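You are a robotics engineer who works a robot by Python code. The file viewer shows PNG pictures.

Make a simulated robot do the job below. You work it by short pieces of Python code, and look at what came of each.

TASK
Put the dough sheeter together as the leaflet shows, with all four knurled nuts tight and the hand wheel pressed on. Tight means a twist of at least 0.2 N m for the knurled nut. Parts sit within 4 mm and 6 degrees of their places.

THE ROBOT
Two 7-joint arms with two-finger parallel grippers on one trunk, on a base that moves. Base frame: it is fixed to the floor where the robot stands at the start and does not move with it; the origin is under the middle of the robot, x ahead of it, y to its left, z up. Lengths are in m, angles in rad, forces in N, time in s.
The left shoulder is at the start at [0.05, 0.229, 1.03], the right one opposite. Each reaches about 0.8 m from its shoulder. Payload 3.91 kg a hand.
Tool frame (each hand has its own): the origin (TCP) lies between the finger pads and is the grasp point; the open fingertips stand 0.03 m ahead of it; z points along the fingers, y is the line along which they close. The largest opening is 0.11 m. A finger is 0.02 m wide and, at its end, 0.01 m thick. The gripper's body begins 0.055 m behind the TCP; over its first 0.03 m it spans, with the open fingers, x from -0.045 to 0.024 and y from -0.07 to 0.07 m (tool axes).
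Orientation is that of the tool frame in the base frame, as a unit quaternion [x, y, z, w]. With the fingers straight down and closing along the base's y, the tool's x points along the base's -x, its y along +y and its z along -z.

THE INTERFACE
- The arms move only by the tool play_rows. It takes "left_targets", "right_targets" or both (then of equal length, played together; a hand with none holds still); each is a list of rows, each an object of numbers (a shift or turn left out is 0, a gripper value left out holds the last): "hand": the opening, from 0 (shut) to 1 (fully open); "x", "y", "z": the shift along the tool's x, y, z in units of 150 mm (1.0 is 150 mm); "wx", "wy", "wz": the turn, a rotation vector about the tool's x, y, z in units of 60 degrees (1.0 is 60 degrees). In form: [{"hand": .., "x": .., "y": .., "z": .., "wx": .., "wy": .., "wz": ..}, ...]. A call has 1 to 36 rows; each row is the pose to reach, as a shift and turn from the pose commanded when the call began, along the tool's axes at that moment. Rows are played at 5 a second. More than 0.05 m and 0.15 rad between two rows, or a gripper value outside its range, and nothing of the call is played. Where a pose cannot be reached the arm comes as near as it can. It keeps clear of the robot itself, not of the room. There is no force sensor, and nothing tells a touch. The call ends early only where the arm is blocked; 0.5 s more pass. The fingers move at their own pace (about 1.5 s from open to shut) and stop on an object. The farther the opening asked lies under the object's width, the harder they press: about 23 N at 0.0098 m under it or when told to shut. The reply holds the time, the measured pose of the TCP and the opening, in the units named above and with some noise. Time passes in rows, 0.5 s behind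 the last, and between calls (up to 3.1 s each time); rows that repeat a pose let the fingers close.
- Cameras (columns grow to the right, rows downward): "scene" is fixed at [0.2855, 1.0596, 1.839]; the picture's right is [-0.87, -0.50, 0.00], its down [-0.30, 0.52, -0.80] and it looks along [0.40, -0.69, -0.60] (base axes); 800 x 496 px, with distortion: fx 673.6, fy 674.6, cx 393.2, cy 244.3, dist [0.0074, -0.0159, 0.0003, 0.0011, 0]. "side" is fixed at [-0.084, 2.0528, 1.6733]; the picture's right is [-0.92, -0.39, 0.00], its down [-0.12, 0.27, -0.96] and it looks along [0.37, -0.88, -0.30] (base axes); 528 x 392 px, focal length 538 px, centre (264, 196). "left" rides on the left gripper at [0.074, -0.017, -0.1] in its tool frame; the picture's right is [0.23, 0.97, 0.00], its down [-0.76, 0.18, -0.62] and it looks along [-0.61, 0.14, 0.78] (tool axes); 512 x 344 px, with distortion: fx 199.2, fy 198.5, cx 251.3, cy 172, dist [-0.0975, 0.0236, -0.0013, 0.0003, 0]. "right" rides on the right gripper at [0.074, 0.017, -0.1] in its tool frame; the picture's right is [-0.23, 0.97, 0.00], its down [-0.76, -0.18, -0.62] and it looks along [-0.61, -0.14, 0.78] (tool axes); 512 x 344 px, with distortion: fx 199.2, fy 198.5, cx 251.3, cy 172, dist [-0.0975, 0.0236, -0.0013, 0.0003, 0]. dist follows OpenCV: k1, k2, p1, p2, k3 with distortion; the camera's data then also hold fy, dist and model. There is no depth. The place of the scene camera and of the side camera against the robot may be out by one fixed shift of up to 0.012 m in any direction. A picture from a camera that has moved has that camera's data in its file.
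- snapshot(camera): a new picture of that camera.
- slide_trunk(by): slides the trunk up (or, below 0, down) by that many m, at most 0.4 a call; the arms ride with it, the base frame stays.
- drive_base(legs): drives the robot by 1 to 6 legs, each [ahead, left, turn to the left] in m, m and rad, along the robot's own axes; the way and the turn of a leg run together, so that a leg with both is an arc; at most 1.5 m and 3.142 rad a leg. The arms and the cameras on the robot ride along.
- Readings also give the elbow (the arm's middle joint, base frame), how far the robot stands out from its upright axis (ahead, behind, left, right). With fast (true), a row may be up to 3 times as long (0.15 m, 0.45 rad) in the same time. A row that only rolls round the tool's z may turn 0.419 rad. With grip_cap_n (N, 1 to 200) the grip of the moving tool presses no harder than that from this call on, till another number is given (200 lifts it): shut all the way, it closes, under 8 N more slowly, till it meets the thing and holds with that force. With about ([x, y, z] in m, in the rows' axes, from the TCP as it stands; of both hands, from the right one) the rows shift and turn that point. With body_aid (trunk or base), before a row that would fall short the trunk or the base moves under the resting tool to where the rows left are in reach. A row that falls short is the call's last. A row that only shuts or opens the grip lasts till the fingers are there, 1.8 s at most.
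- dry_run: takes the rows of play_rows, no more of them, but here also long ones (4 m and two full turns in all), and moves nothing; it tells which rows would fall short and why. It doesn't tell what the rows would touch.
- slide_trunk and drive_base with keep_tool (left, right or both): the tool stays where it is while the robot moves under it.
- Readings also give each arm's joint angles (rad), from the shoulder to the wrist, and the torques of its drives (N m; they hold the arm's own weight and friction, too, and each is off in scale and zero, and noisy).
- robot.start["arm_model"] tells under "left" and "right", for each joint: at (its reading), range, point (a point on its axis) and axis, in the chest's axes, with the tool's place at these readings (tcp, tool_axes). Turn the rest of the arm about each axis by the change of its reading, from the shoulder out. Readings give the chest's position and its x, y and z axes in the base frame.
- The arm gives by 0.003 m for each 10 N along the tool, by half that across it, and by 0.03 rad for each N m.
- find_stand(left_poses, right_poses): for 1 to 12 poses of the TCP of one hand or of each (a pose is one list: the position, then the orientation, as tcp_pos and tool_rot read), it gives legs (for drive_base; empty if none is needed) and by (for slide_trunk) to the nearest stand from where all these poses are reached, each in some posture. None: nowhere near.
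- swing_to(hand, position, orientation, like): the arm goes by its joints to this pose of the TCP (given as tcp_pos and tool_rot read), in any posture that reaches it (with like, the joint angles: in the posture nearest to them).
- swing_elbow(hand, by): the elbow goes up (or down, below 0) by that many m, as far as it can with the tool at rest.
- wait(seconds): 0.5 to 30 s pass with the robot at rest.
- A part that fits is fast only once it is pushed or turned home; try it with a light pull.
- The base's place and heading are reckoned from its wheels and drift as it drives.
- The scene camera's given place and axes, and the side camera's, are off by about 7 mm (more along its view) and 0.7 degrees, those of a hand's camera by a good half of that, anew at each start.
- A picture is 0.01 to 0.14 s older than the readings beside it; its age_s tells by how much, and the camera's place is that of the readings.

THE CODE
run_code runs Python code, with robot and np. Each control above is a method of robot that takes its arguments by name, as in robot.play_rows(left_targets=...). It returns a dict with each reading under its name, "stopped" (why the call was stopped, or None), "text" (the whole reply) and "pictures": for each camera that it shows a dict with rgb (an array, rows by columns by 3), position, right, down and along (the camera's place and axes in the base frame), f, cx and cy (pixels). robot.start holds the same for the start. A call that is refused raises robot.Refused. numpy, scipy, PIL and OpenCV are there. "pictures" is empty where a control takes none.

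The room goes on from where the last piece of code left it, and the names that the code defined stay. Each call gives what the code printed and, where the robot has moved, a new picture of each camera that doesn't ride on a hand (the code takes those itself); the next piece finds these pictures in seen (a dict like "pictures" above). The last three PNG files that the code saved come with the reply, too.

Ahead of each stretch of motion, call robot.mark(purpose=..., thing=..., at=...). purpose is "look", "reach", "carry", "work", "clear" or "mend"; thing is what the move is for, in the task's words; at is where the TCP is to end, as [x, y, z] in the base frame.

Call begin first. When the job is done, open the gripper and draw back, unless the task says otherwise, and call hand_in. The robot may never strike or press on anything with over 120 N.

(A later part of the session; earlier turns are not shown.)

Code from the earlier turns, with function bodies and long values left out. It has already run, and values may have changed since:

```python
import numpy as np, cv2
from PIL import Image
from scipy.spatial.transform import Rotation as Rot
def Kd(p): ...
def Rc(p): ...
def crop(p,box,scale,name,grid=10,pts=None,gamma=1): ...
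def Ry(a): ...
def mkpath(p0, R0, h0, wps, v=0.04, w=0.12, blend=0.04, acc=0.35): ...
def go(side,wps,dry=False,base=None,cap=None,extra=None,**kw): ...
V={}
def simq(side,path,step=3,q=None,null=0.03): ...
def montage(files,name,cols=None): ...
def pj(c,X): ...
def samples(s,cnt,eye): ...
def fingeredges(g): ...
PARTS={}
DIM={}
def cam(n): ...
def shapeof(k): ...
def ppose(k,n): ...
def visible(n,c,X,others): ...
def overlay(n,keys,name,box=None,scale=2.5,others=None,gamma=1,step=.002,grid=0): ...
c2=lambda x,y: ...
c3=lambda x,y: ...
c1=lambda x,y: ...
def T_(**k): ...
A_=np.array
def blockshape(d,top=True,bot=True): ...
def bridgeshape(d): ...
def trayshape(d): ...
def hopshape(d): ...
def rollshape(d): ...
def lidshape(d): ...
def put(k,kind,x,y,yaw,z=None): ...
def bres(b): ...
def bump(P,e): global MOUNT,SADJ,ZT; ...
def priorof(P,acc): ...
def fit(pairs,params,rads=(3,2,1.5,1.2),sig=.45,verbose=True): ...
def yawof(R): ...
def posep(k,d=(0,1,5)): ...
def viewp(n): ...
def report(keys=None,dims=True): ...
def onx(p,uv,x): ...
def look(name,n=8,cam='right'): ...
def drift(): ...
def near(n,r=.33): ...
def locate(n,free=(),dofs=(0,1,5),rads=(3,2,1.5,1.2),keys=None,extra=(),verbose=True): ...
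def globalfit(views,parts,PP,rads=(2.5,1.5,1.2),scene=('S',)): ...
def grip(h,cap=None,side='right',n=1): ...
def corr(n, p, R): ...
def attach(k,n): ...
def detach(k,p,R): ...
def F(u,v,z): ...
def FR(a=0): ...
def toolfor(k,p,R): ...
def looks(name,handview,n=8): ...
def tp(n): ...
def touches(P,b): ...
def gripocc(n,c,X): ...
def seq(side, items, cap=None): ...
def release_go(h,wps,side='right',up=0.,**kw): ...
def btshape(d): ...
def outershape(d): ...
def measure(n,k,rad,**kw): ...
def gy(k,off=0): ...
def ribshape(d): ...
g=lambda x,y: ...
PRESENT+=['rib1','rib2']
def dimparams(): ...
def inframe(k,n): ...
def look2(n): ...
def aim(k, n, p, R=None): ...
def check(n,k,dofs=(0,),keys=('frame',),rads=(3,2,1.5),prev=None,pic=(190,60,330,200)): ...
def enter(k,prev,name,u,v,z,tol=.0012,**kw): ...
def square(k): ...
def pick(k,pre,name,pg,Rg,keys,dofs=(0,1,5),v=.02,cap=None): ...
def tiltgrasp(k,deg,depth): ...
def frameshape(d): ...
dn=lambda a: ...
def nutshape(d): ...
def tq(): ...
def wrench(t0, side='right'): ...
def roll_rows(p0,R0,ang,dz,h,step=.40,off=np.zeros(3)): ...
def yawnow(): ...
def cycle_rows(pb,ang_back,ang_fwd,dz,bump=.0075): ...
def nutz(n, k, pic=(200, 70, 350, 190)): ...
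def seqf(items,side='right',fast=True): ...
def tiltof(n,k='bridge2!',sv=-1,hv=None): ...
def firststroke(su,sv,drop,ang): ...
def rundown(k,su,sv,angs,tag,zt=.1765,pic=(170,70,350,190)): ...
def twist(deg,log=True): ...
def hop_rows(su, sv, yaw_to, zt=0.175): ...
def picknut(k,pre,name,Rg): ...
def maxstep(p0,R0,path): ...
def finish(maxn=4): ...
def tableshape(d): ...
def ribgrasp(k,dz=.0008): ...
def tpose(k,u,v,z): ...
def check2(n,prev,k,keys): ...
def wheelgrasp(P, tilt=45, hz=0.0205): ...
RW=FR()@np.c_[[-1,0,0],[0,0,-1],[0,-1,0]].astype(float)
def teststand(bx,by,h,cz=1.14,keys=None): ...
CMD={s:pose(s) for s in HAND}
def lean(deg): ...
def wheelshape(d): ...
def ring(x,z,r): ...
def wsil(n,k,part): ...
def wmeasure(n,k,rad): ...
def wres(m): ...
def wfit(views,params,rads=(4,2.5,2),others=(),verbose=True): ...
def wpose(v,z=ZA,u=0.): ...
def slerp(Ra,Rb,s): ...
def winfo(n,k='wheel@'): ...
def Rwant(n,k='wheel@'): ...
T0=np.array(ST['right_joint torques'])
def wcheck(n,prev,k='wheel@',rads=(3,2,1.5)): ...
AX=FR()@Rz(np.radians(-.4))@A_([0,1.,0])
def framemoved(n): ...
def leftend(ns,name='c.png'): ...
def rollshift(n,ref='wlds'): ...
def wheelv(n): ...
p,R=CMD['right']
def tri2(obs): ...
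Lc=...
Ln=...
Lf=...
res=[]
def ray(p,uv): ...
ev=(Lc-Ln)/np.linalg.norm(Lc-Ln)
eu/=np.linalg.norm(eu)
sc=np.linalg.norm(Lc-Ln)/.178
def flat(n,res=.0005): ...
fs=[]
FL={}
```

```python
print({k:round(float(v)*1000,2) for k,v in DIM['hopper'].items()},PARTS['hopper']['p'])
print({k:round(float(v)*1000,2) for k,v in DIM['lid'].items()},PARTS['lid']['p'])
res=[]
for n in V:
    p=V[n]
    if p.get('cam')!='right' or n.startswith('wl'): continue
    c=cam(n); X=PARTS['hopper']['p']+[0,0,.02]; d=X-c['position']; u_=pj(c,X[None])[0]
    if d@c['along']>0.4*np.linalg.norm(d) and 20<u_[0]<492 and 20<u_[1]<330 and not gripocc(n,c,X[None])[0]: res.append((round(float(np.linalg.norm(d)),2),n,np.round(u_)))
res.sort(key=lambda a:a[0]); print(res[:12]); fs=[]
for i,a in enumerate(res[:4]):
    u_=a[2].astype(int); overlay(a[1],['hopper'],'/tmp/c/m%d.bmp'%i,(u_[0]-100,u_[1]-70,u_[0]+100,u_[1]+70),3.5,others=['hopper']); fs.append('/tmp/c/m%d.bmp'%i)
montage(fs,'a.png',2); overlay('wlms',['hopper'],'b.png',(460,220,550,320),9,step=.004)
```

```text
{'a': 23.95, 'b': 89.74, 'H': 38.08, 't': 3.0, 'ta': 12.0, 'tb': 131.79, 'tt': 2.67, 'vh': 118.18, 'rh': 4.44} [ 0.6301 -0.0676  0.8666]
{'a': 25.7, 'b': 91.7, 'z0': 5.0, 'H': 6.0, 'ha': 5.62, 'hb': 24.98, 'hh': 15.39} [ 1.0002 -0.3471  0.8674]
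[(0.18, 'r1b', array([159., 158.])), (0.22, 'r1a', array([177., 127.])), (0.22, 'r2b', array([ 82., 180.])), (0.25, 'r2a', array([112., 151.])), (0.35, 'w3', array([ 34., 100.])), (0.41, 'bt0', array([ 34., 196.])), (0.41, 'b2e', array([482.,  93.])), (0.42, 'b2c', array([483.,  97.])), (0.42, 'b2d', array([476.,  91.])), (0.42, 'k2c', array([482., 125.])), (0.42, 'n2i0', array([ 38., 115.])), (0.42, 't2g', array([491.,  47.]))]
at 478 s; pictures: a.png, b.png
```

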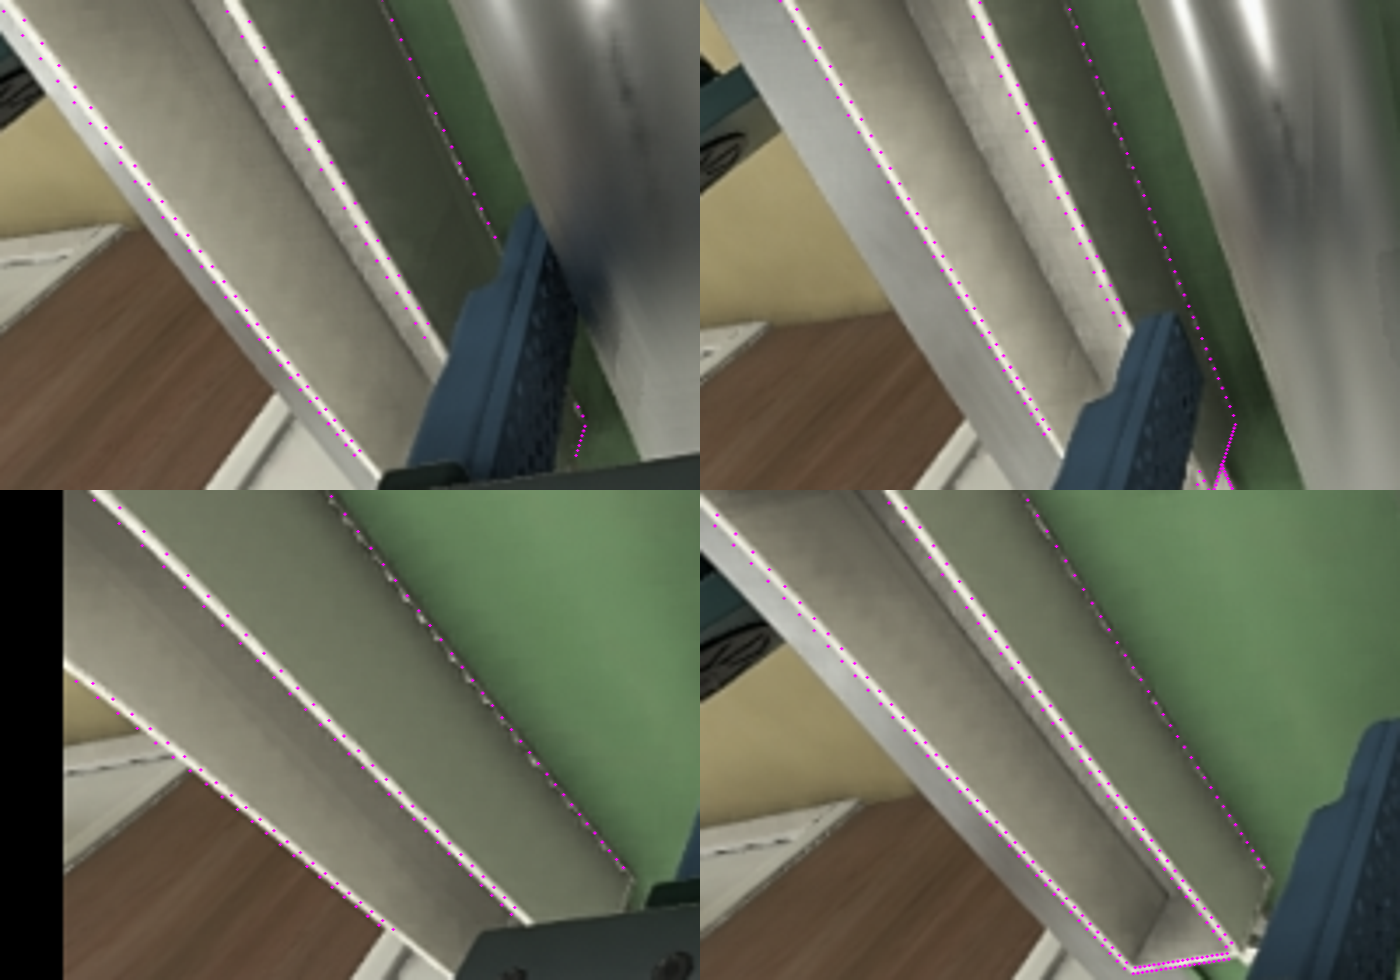

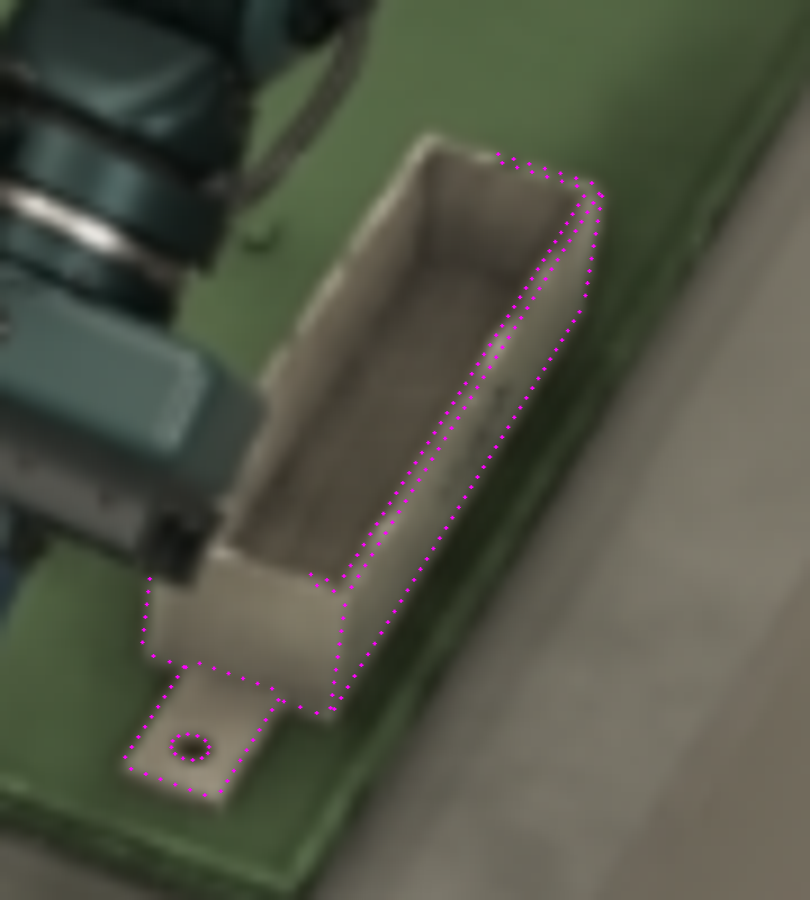

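```python
import os,glob
print(sorted(glob.glob('*.png'))[:80]); print(os.getcwd())
print([k for k in V if 'lea' in k or 'lf' in k or k.startswith('L')])
print(list(V.keys())[:40])
looks('s478',None,16)
crop(V['s478'],(200,100,620,380),2.6,'a.png',grid=0)
print(DIM['hopper'],DIM['lid'],DIM['bridge'])
```

```text
['a.png', 'b.png', 'base.png', 'c.png', 'l.png', 'leaf.png', 'left0.png', 'r.png', 'r2.png', 'right0.png', 's.png', 'scene0.png', 'sd.png', 'side.png', 'side0.png', 'top.png', 'tray.png']
/workdir/runs/start0
['wlf', 'wlfs']
['S1', 'w0', 'S2', 'SD2', 'w1', 'w1s', 'w2', 'w2s', 'w3', 'w3s', 'S', 'bt0', 'bt1', 'bt2', 'bt2s', 'bt3', 'bt3s', 'f1', 'f1s', 'b1a', 'b1b', 'b1c', 'b1d', 'b1e', 'b1f', 'b1g', 'b1gs', 'b2a', 'b2b', 'b2c', 'b2d', 'b2e', 'b2g', 'b2gs', 'r1a', 'r1b', 'r1bs', 'r1c', 'r1cs', 'r1d']
{'a': np.float64(0.023948646056912614), 'b': np.float64(0.08973883815513613), 'H': np.float64(0.03808261421044347), 't': 0.003, 'ta': np.float64(0.012002010673806842), 'tb': np.float64(0.1317928080382844), 'tt': np.float64(0.002670739493915673), 'vh': np.float64(0.11817892802563862), 'rh': np.float64(0.004438410412638159)} {'a': 0.0257, 'b': 0.0917, 'z0': 0.005, 'H': 0.006, 'ha': np.float64(0.005617413997968291), 'hb': np.float64(0.024984278469871387), 'hh': np.float64(0.015388946939107468)} {'a': 0.04, 'b': np.float64(0.010988312552892843), 'H': np.float64(0.008028430119716603), 'lp': np.float64(0.012523946885894196), 'rp': np.float64(0.0038119443774075664), 'us': 0.028, 'rh': np.float64(0.0036329499575437057)}
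at 478 s; pictures: a.png
```

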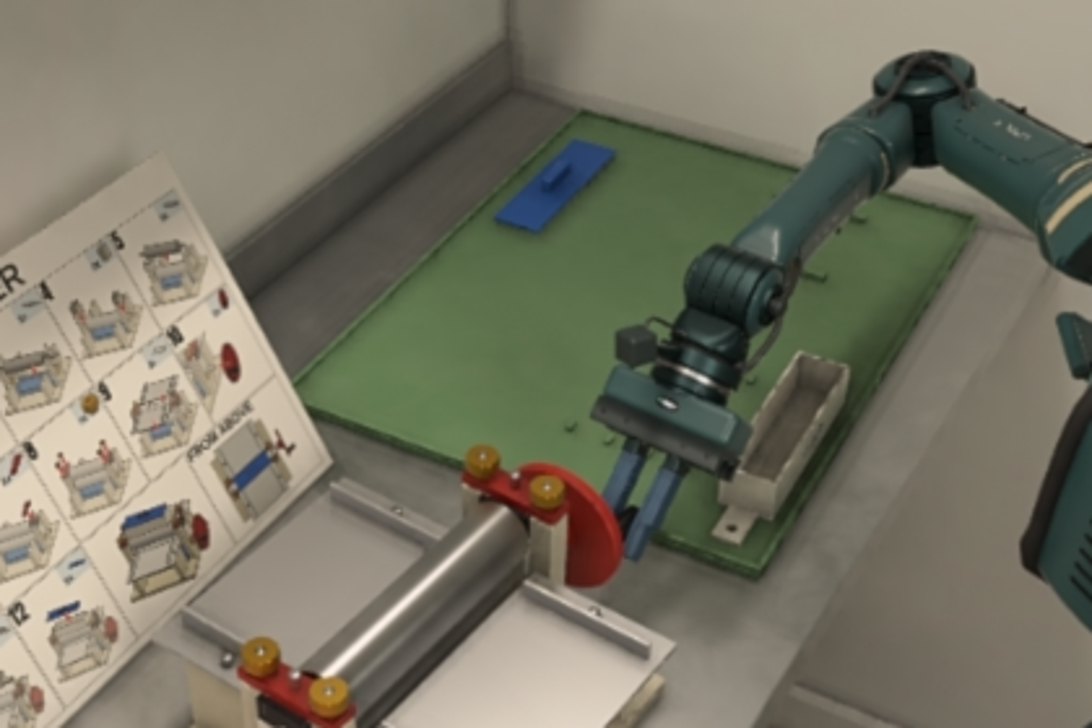

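View /workdir/runs/start0/leaf.png

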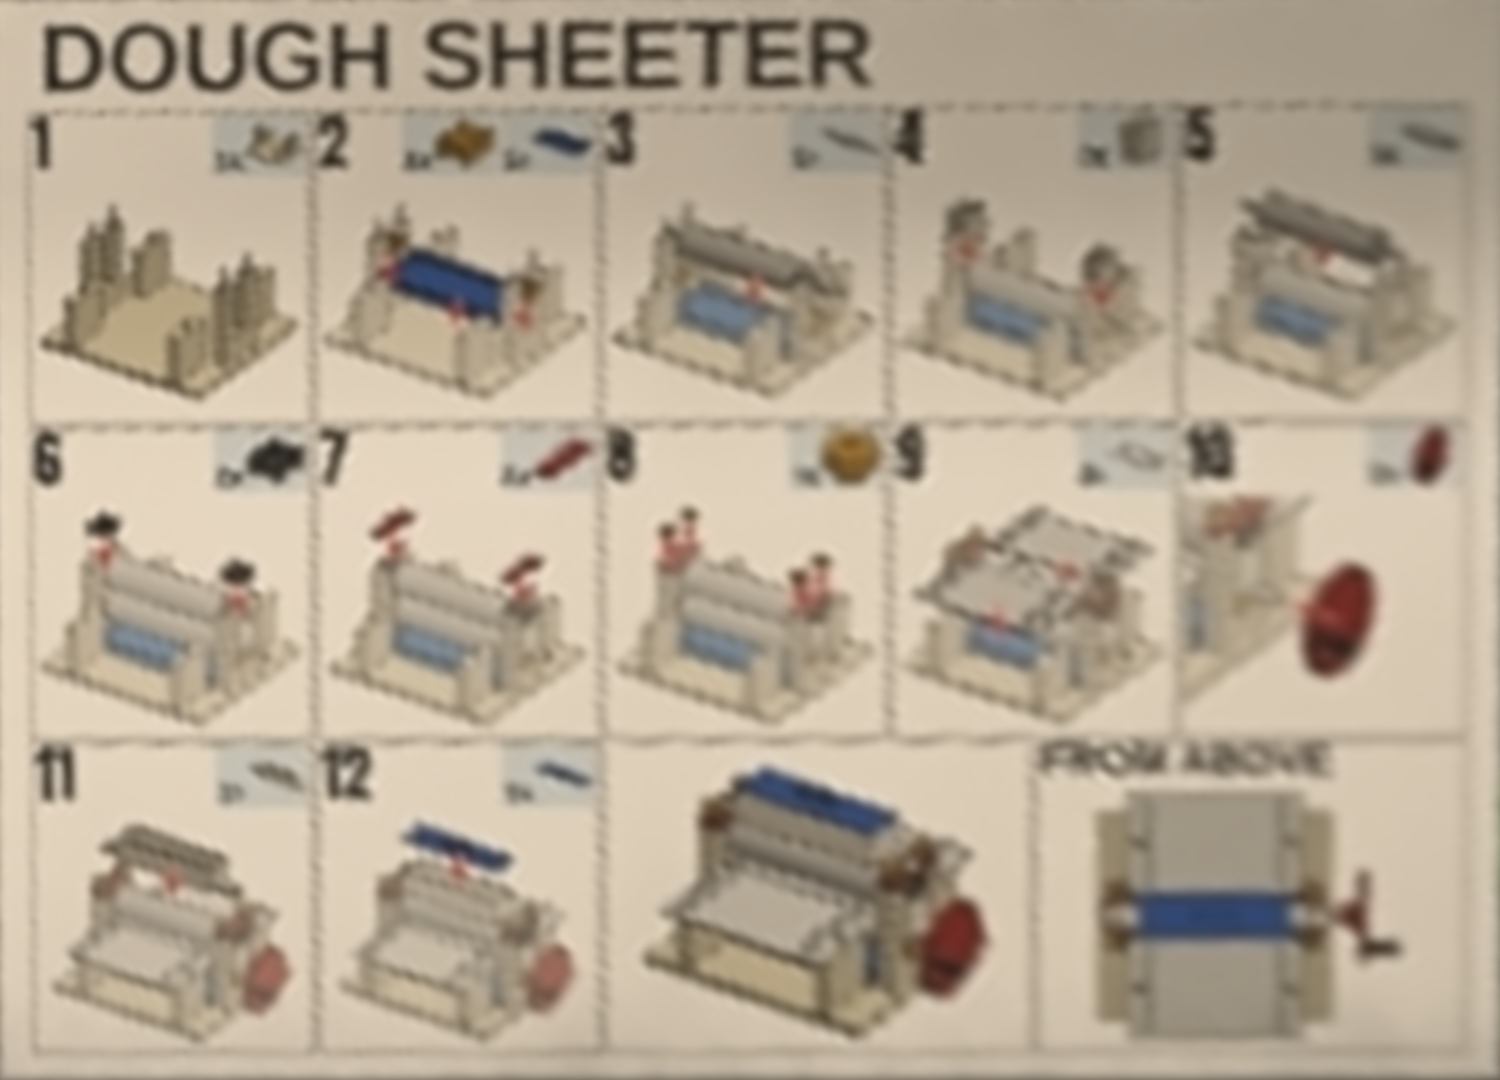

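```python
p0,R0=CMD['right']
p1=p0+AX*.0046
robot.mark(purpose='work',thing='hand wheel',at=[float(a) for a in p1])
go('right',[(p1,R0)],v=.004); drift(); tq()
pr=p1-R0[:,2]*.055
# plan the next reach too
hp=PARTS['hopper']['p']; Rh=dn(-88.6)
pre=A_([hp[0],hp[1],.975])
path=mkpath(p1,R0,.3,[(pr,R0,.3),(A_([.655,.02,1.02]),slerp(R0,Rh,.6),.55),(pre,Rh,.7)],v=.035,w=.12)
print(len(path),maxstep(p1,R0,path)); simq('right',path,2)
print(R0,Rh)
```

```text
reading-cmd mm [ 1.5 -1.8 -1.9] mrad [ 0.1  0.9 -0.7]
q7 0.017 torques [10.11, 1.17, 4.18, 2.52, -0.04, -1.28, 0.31] gap 0.0176
12 (np.float64(0.028733558443492315), np.float64(0.11388588262306926))
[0.677 0.143 0.942] e 0.0000 [ 1.26  1.2  -1.46  2.23 -1.78  0.7   0.01] elb [ 0.61 -0.29  1.1 ]
[0.674 0.116 0.967] e 0.0000 [ 1.29  1.31 -1.41  2.29 -1.64  0.73 -0.08] elb [ 0.59 -0.31  1.11]
[0.665 0.07  0.995] e 0.0000 [ 1.41  1.38 -1.34  2.32 -1.48  1.05 -0.14] elb [ 0.58 -0.33  1.13]
[0.655 0.024 1.011] e 0.0000 [ 1.5   1.4  -1.29  2.33 -1.39  1.36 -0.16] elb [ 0.57 -0.33  1.14]
[ 0.642 -0.025  0.997] e 0.0000 [ 1.51  1.46 -1.31  2.37 -1.41  1.56 -0.21] elb [ 0.56 -0.34  1.14]
[ 0.631 -0.063  0.977] e 0.0000 [ 1.47  1.52 -1.35  2.42 -1.48  1.64 -0.26] elb [ 0.54 -0.35  1.14]
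[ 0.63  -0.068  0.975] e 0.0000 [ 1.46  1.53 -1.35  2.43 -1.49  1.65 -0.26] elb [ 0.54 -0.35  1.14]
[[ 0.0763  0.9943  0.0743]
 [ 0.6918 -0.1065  0.7142]
 [ 0.718  -0.0031 -0.696 ]] [[-0.0244  0.9997  0.    ]
 [ 0.9997  0.0244  0.    ]
 [ 0.      0.     -1.    ]]
at 479 s; pictures: scene, side
```

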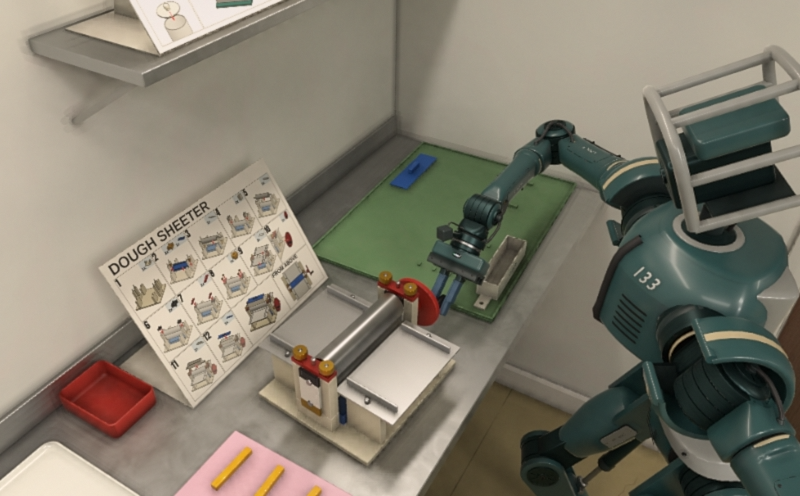

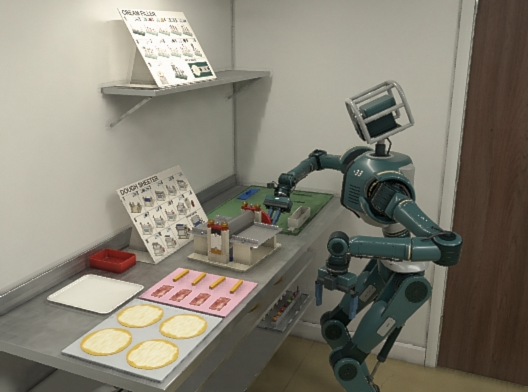

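```python
p1,R0=CMD['right']
pr=p1-R0[:,2]*.055
robot.mark(purpose='clear',thing='hand wheel',at=[float(a) for a in pr])
release_go(.3,[(pr,R0,.3)],v=.025)
detach('wheel',F(-.001,-.1538,.0552),RW)
pre=A_([hp[0],hp[1],.965])
robot.mark(purpose='reach',thing='hopper',at=[float(hp[0]),float(hp[1]),.917])
go('right',[(A_([.655,.03,.995]),slerp(R0,Rh,.55),.55),(pre,Rh,.7)],v=.035,w=.12); drift(); tq()
look2('h1a'); V['h1a']['sp']=(.003,.006); looks('h1as','h1a',16)
print(PARTS['hopper']['p'],yawof(PARTS['hopper']['R']))
locate('h1a',keys=['hopper'],rads=(5,3,2,1.5,1.2))
overlay('h1a',['hopper'],'b.png',(0,0,512,344),2.2,others=PRESENT,gamma=1)
crop(V['h1as'],(330,170,560,340),4.5,'a.png',grid=0)
```

```text
reading-cmd mm [ 1.4  0.1 -0.9] mrad [-4.3  1.4 -4.6]
q7 -0.267 torques [4.78, 1.06, 3.17, -0.82, -0.02, 0.11, 0.34] gap 0.0773
[ 0.6301 -0.0676  0.8666] 1.2659757319866631
h1a hopper:258/0.14 VD [ 0.0002 -0.0006 -0.0012  0.0007  0.0009 -0.0059]
at 484 s; pictures: scene, side, b.png, a.png
```

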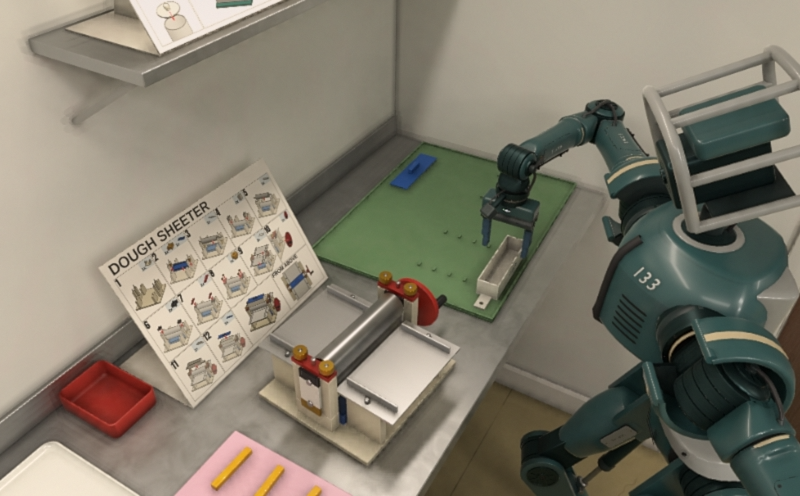

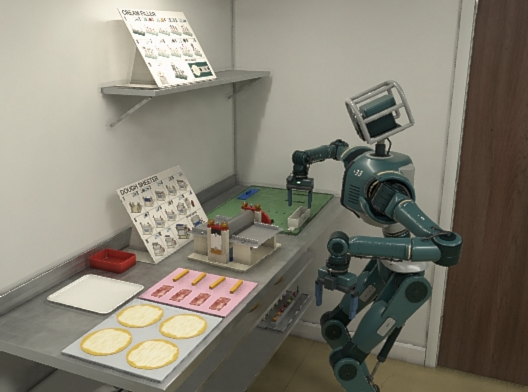

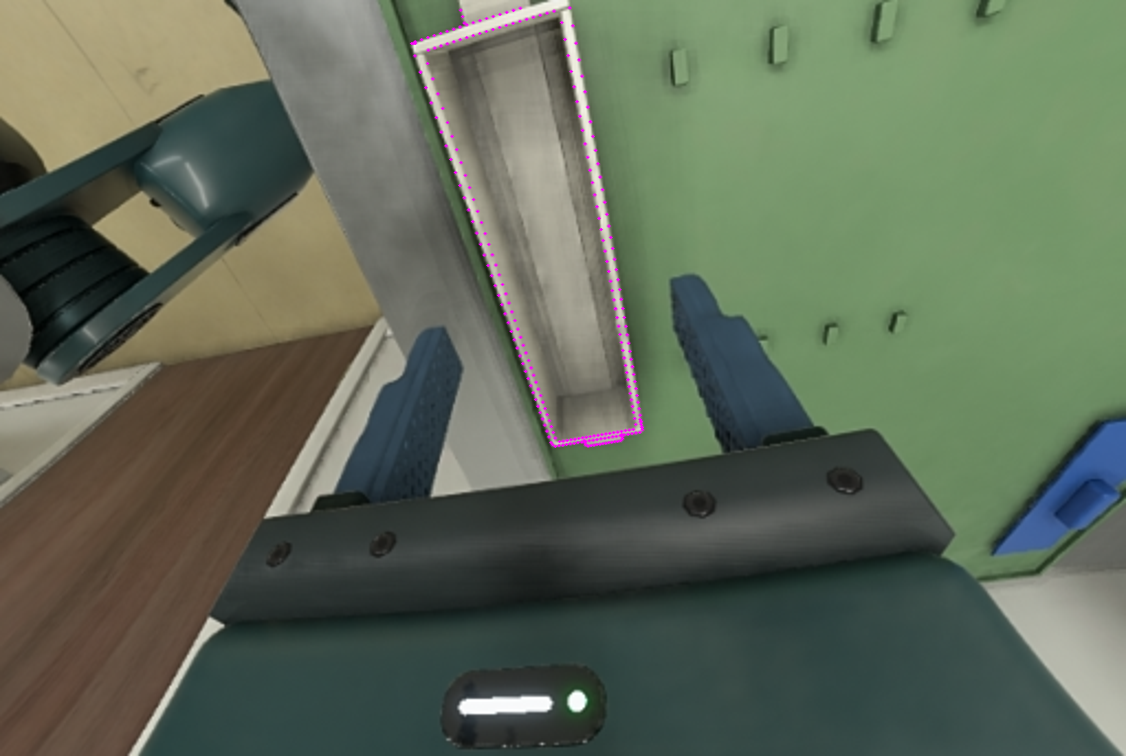

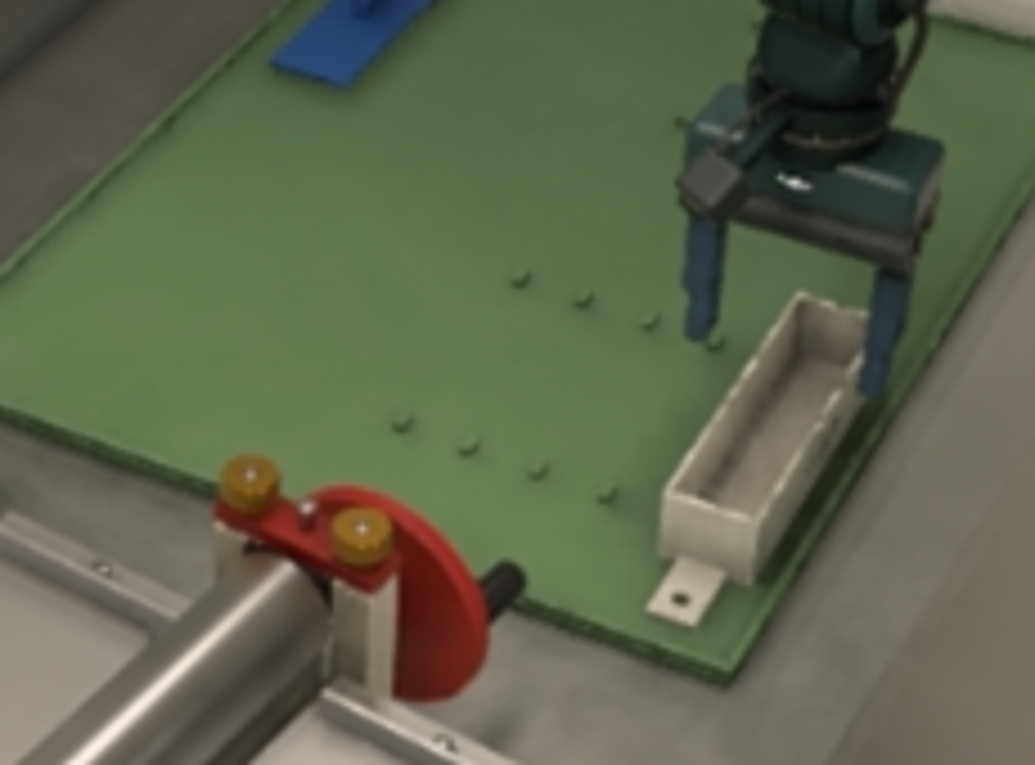

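```python
Rg=gy('hopper',-90); pg=A_([hp[0],hp[1],.9150])
pick('hopper','h1a','h1b',pg,Rg,['hopper'],dofs=(),v=.02) if False else None
p,R=corr('h1a',pg,Rg); go('right',[(p,R)],v=.02,extra=[0.]); drift(); tq()
look2('h1b'); V['h1b']['sp']=(.002,.004); looks('h1bs','h1b',16)
P0=(PARTS['hopper']['p'].copy(),PARTS['hopper']['R'].copy())
fit([('h1b','hopper'),('h1bs','hopper')],viewp('h1b')+posep('hopper'),(3,2,1.5,1.2)); report(['hopper'],False)
overlay('h1b',['hopper'],'b.png',(100,0,412,280),3.4,others=PRESENT,gamma=1)
overlay('h1bs',['hopper'],'a.png',(450,210,560,320),9,others=PRESENT,gamma=1,step=.004)
```

```text
reading-cmd mm [ 0.1 -1.3  0.2] mrad [-3.5  2.3  1.7]
q7 -0.265 torques [4.81, 2.15, 3.13, 0.24, -0.01, 0.01, 0.29] gap 0.0473
h1b hopper:145/0.26 VD [-0.0021  0.0009 -0.0017  0.0001  0.0005  0.0003]
h1bs hopper:185/0.25 VD None
  hopper [ 0.6277 -0.0669  0.8666] yaw 1.36
at 487 s; pictures: scene, side, b.png, a.png
```

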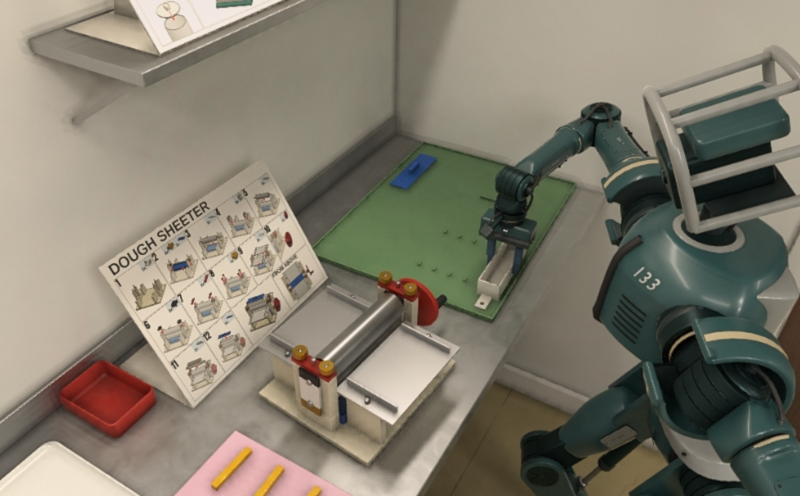

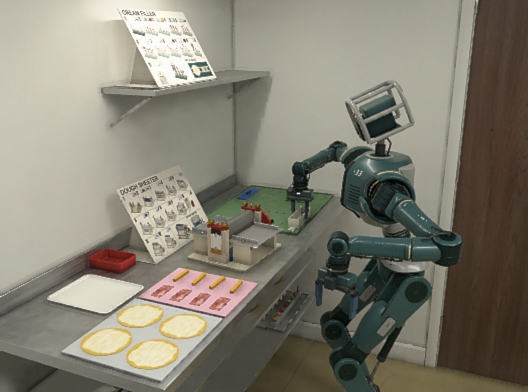

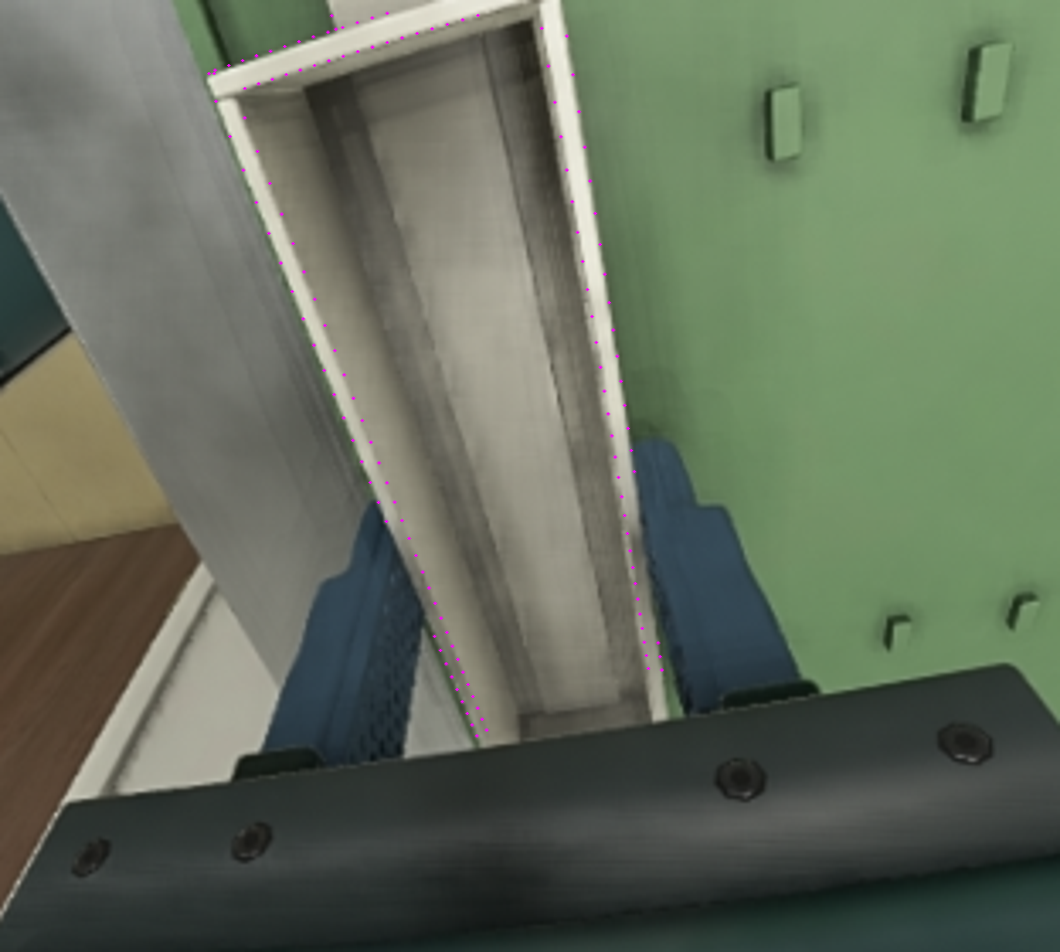

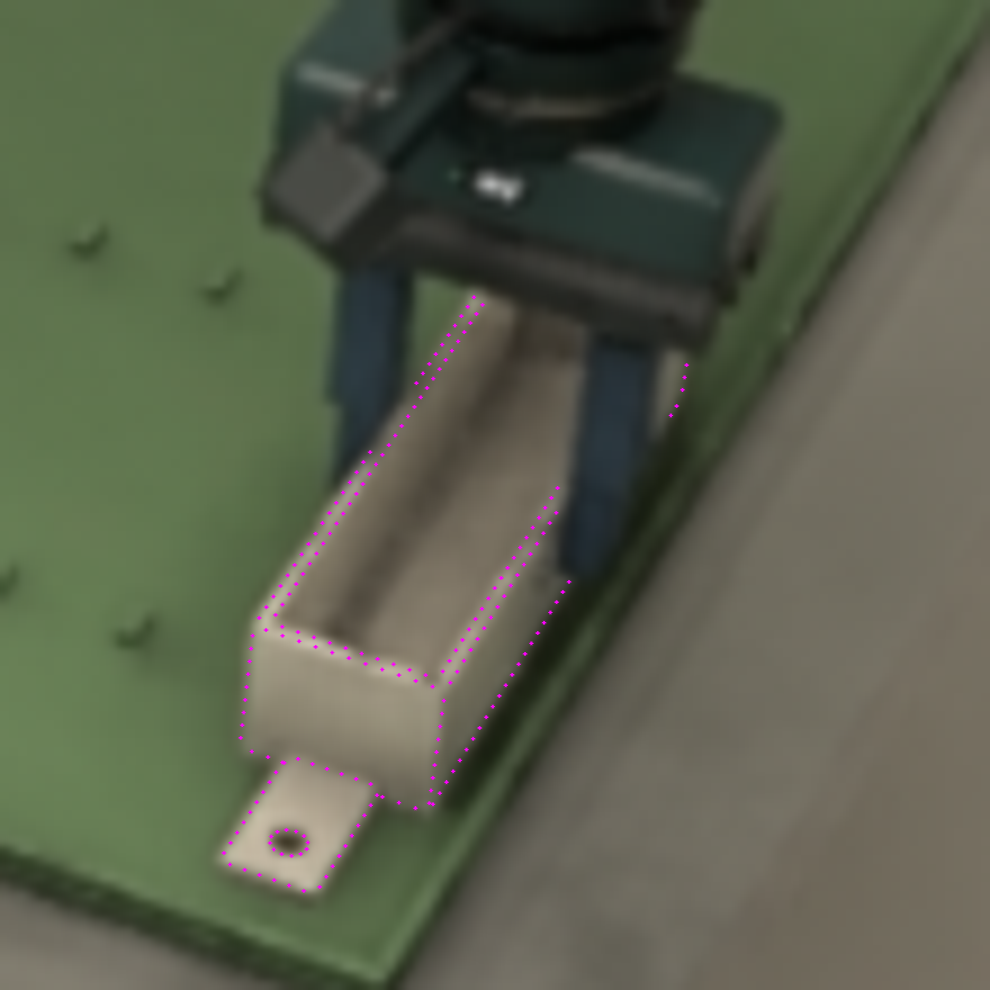

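```python
attach('hopper','h1b')
for n in ('h1b','h1bs'): V[n]['parts']=list(PRESENT)
fit([('h1b','hopper@')],posep('hopper@',(0,1,2,3,4,5)),(5,4,3,2,1.5,1.2)); print(PARTS['hopper@']['p'],Rot.from_matrix(PARTS['hopper@']['R']).as_rotvec())
overlay('h1b',['hopper@'],'b.png',(130,0,342,240),4.4,others=PRESENT,gamma=1.4)
```

```text
hopper in tool [-0.0007 -0.0001  0.0479] [-2.216  -2.226   0.0002]
h1b hopper@:145/0.25 VD [-0.0021  0.0009 -0.0017  0.0001  0.0005  0.0003]
[-0.0008  0.0001  0.0476] [ 2.2144  2.2228 -0.0037]
at 487 s; pictures: b.png
```

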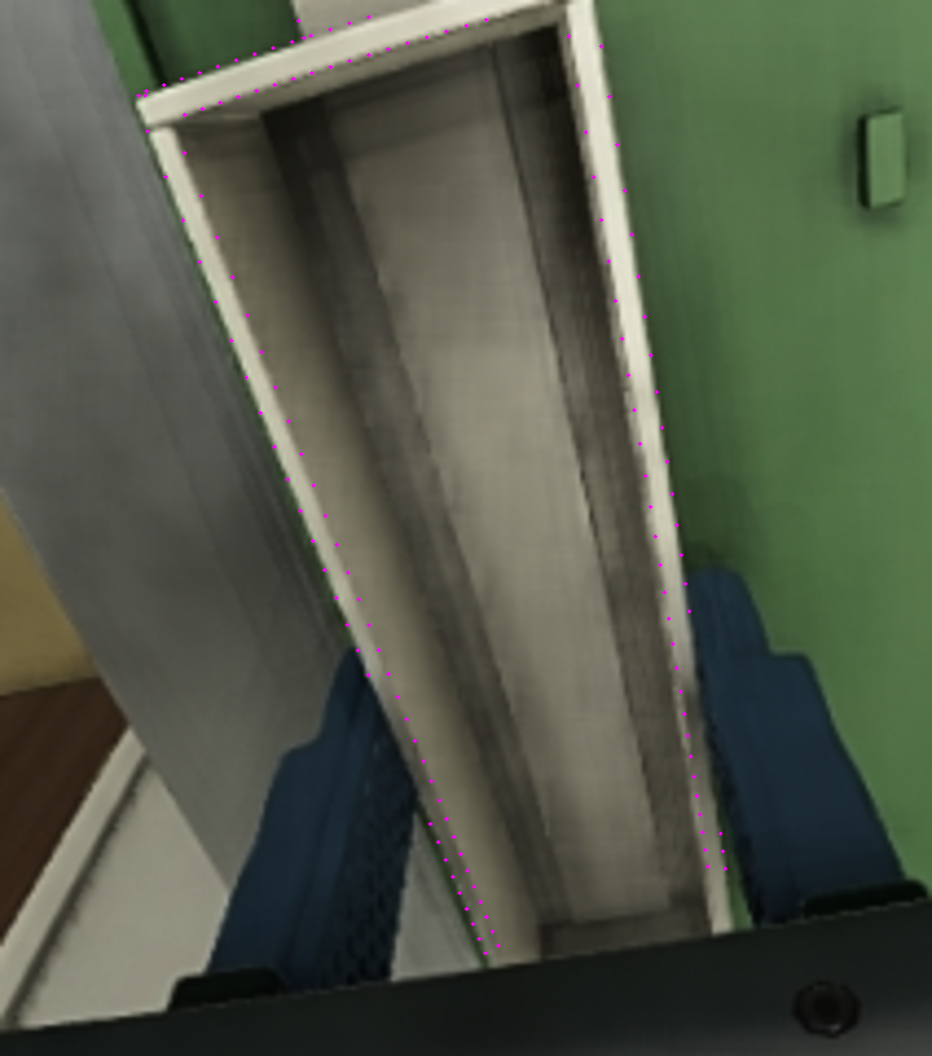

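```python
fit([('h1b','hopper@'),('h1a','hopper')],posep('hopper@',(0,1,2,3,4,5))+viewp('h1a')+[('dim','hopper',k) for k in ('a','b','t')],(2,1.5,1.2)) if False else None
b1=PARTS['bridge1!']; b2=PARTS['bridge2!']
for k in ('bridge1!','bridge2!'): inframe(k,'h1b')
# hopper's target pose from the two pins
pin1=A_([.0010,.1175]); pin2=A_([-.0002,-.119]); mid=(pin1+pin2)/2; ya=-np.arctan2(pin1[0]-pin2[0],pin1[1]-pin2[1])
RHP=FR(ya); print(mid,np.degrees(ya))
pt,Rt=toolfor('hopper',F(mid[0],mid[1],.161),RHP); pt=pt-A_([.0003,-.0008,-.002]); print(pt,yawof(Rt@Ry(np.pi)) if 0 else Rt)
p0,R0=CMD['right']
wps=[(p0+[.003,.003,.05],R0),(A_([.665,-.015,1.075]),slerp(R0,Rt,.3)),(A_([.715,.13,1.11]),slerp(R0,Rt,.7)),(pt+[0,-.01,.025],Rt),(pt,Rt,None,.5)]
path=go('right',wps,v=.035,w=.1,dry=True); print(maxstep(p0,R0,path)); simq('right',path,3)
# lowest clearance of the hopper over wheel and nuts
for p,R,h in path:
    P=PARTS['hopper@']; c=p+R@P['p']; Rr=R@P['R']; e=[FR().T@(c+Rr@A_([0,s*.132,0])-F(0,0,0)) for s in (1,-1)]
    print(np.round(e[0]*1000),np.round(e[1]*1000))
```

```text
bridge1! in frame mm [  1.02 117.53 129.75] yaw,pitch,roll deg [-0.22 -0.39  0.04]
bridge2! in frame mm [  -0.2 -118.8  128.5] yaw,pitch,roll deg [ 0.  0. -0.]
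[ 0.0004 -0.0008] -0.2907160481308669
[0.7412 0.353  1.0821] [[ 0.1088  0.9941 -0.0044]
 [ 0.9941 -0.1088  0.0016]
 [ 0.0012 -0.0045 -1.    ]]
20 rows: every row is in reach
(np.float64(0.03811677310674377), np.float64(0.012197289982426841))
[ 0.63  -0.067  0.922] e 0.0000 [ 1.3   1.53 -1.41  2.43 -1.66  1.51 -0.26] elb [ 0.54 -0.35  1.13]
[ 0.643 -0.048  1.001] e 0.0000 [ 1.48  1.42 -1.25  2.36 -1.42  1.74 -0.2 ] elb [ 0.57 -0.33  1.14]
[0.672 0.006 1.078] e 0.0000 [ 1.71  1.14 -1.26  2.13 -1.28  1.9  -0.07] elb [ 0.63 -0.27  1.16]
[0.705 0.101 1.103] e 0.0000 [ 1.85  0.81 -1.43  1.82 -1.28  1.85 -0.01] elb [ 0.67 -0.18  1.2 ]
[0.724 0.203 1.109] e 0.0000 [ 1.92  0.48 -1.57  1.48 -1.27  1.76 -0.02] elb [ 0.68 -0.09  1.24]
[0.737 0.308 1.108] e 0.0000 [ 1.92  0.11 -1.65  1.   -1.25  1.73 -0.13] elb [0.65 0.02 1.24]
[0.741 0.352 1.085] e 0.0000 [ 1.88 -0.07 -1.7   0.73 -1.25  1.7  -0.22] elb [0.63 0.08 1.23]
[0.741 0.353 1.082] e 0.0000 [ 1.88 -0.08 -1.7   0.73 -1.25  1.7  -0.22] elb [0.63 0.08 1.23]
[ -82. -298.    3.] [ -47. -560.    3.]
[ -81. -297.   21.] [ -46. -559.   22.]
[ -78. -292.   47.] [ -44. -554.   47.]
[ -70. -278.   82.] [ -38. -541.   82.]
[ -60. -264.  113.] [ -32. -526.  113.]
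[ -51. -246.  141.] [ -26. -509.  141.]
[ -42. -221.  159.] [ -20. -484.  159.]
[ -33. -189.  168.] [ -14. -452.  168.]
[ -24. -156.  176.] [  -8. -419.  176.]
[ -15. -122.  184.] [  -3. -386.  184.]
[ -8. -89. 189.] [   1. -352.  189.]
[ -5. -54. 190.] [   2. -318.  190.]
[ -4. -19. 190.] [   2. -283.  190.]
[ -2.  16. 189.] [   2. -248.  189.]
[ -1.  51. 189.] [   1. -213.  189.]
[  0.  87. 188.] [   1. -177.  188.]
[  1. 117. 184.] [   0. -147.  184.]
[  1. 127. 174.] [  -0. -137.  174.]
[  1. 131. 166.] [  -1. -133.  166.]
[  1. 132. 163.] [  -1. -132.  163.]
at 487 s; pictures: scene, side
```

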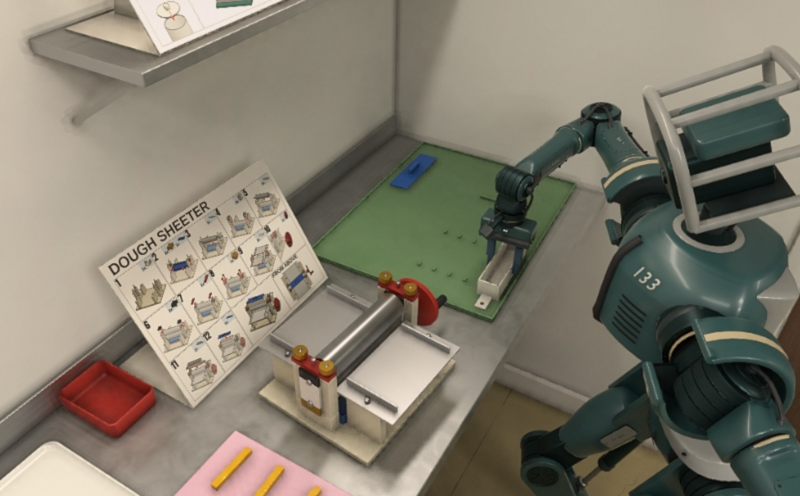

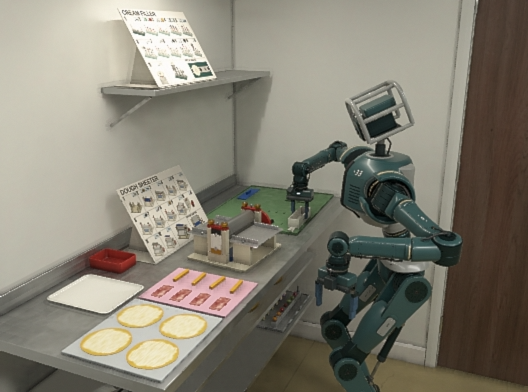

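```python
ps,_=toolfor('hopper',F(mid[0],mid[1],.1368),RHP)
robot.mark(purpose='carry',thing='hopper',at=[float(a) for a in ps])
go('right',wps,v=.035,w=.1); drift(); tq()
look2('h1c'); V['h1c']['sp']=(.003,.006); looks('h1cs','h1c',24)
KS=['frame','table1!','table2!','nutA!','nutB!','nutC!','nutD!','bridge1!','bridge2!']
fit([('h1c',q) for q in KS]+[('h1c','hopper@'),('h1cs','hopper@')],viewp('h1c')+posep('hopper@',(0,1,2,3,4,5)),(4,3,2,1.5,1.2)); print(PARTS['hopper@']['p']); inframe('hopper@','h1c')
overlay('h1c',KS+['hopper@'],'b.png',(0,0,512,260),2.6,others=PRESENT,gamma=1.1,step=.003)
overlay('h1cs',KS+['hopper@'],'a.png',(270,230,450,400),6,others=PRESENT,gamma=1,step=.004)
```

```text
reading-cmd mm [ 1.6  1.3 -3.2] mrad [-1.2  4.1 -1.3]
q7 -0.213 torques [19.97, 1.18, 2.49, -1.5, -0.02, 0.01, 0.25] gap 0.0473
h1c frame:55/0.46 table1!:149/0.20 table2!:164/0.23 bridge1!:5/0.57 hopper@:144/0.28 VD [ 0.0003  0.0015 -0.0032  0.0046  0.0033 -0.0045]
h1cs hopper@:227/0.41 VD None
[-0.0008 -0.0003  0.0479]
hopper@ in frame mm [ -0.46   1.7  159.53] yaw,pitch,roll deg [-0.69  0.82  0.46]
at 491 s; pictures: scene, side, b.png, a.png
```

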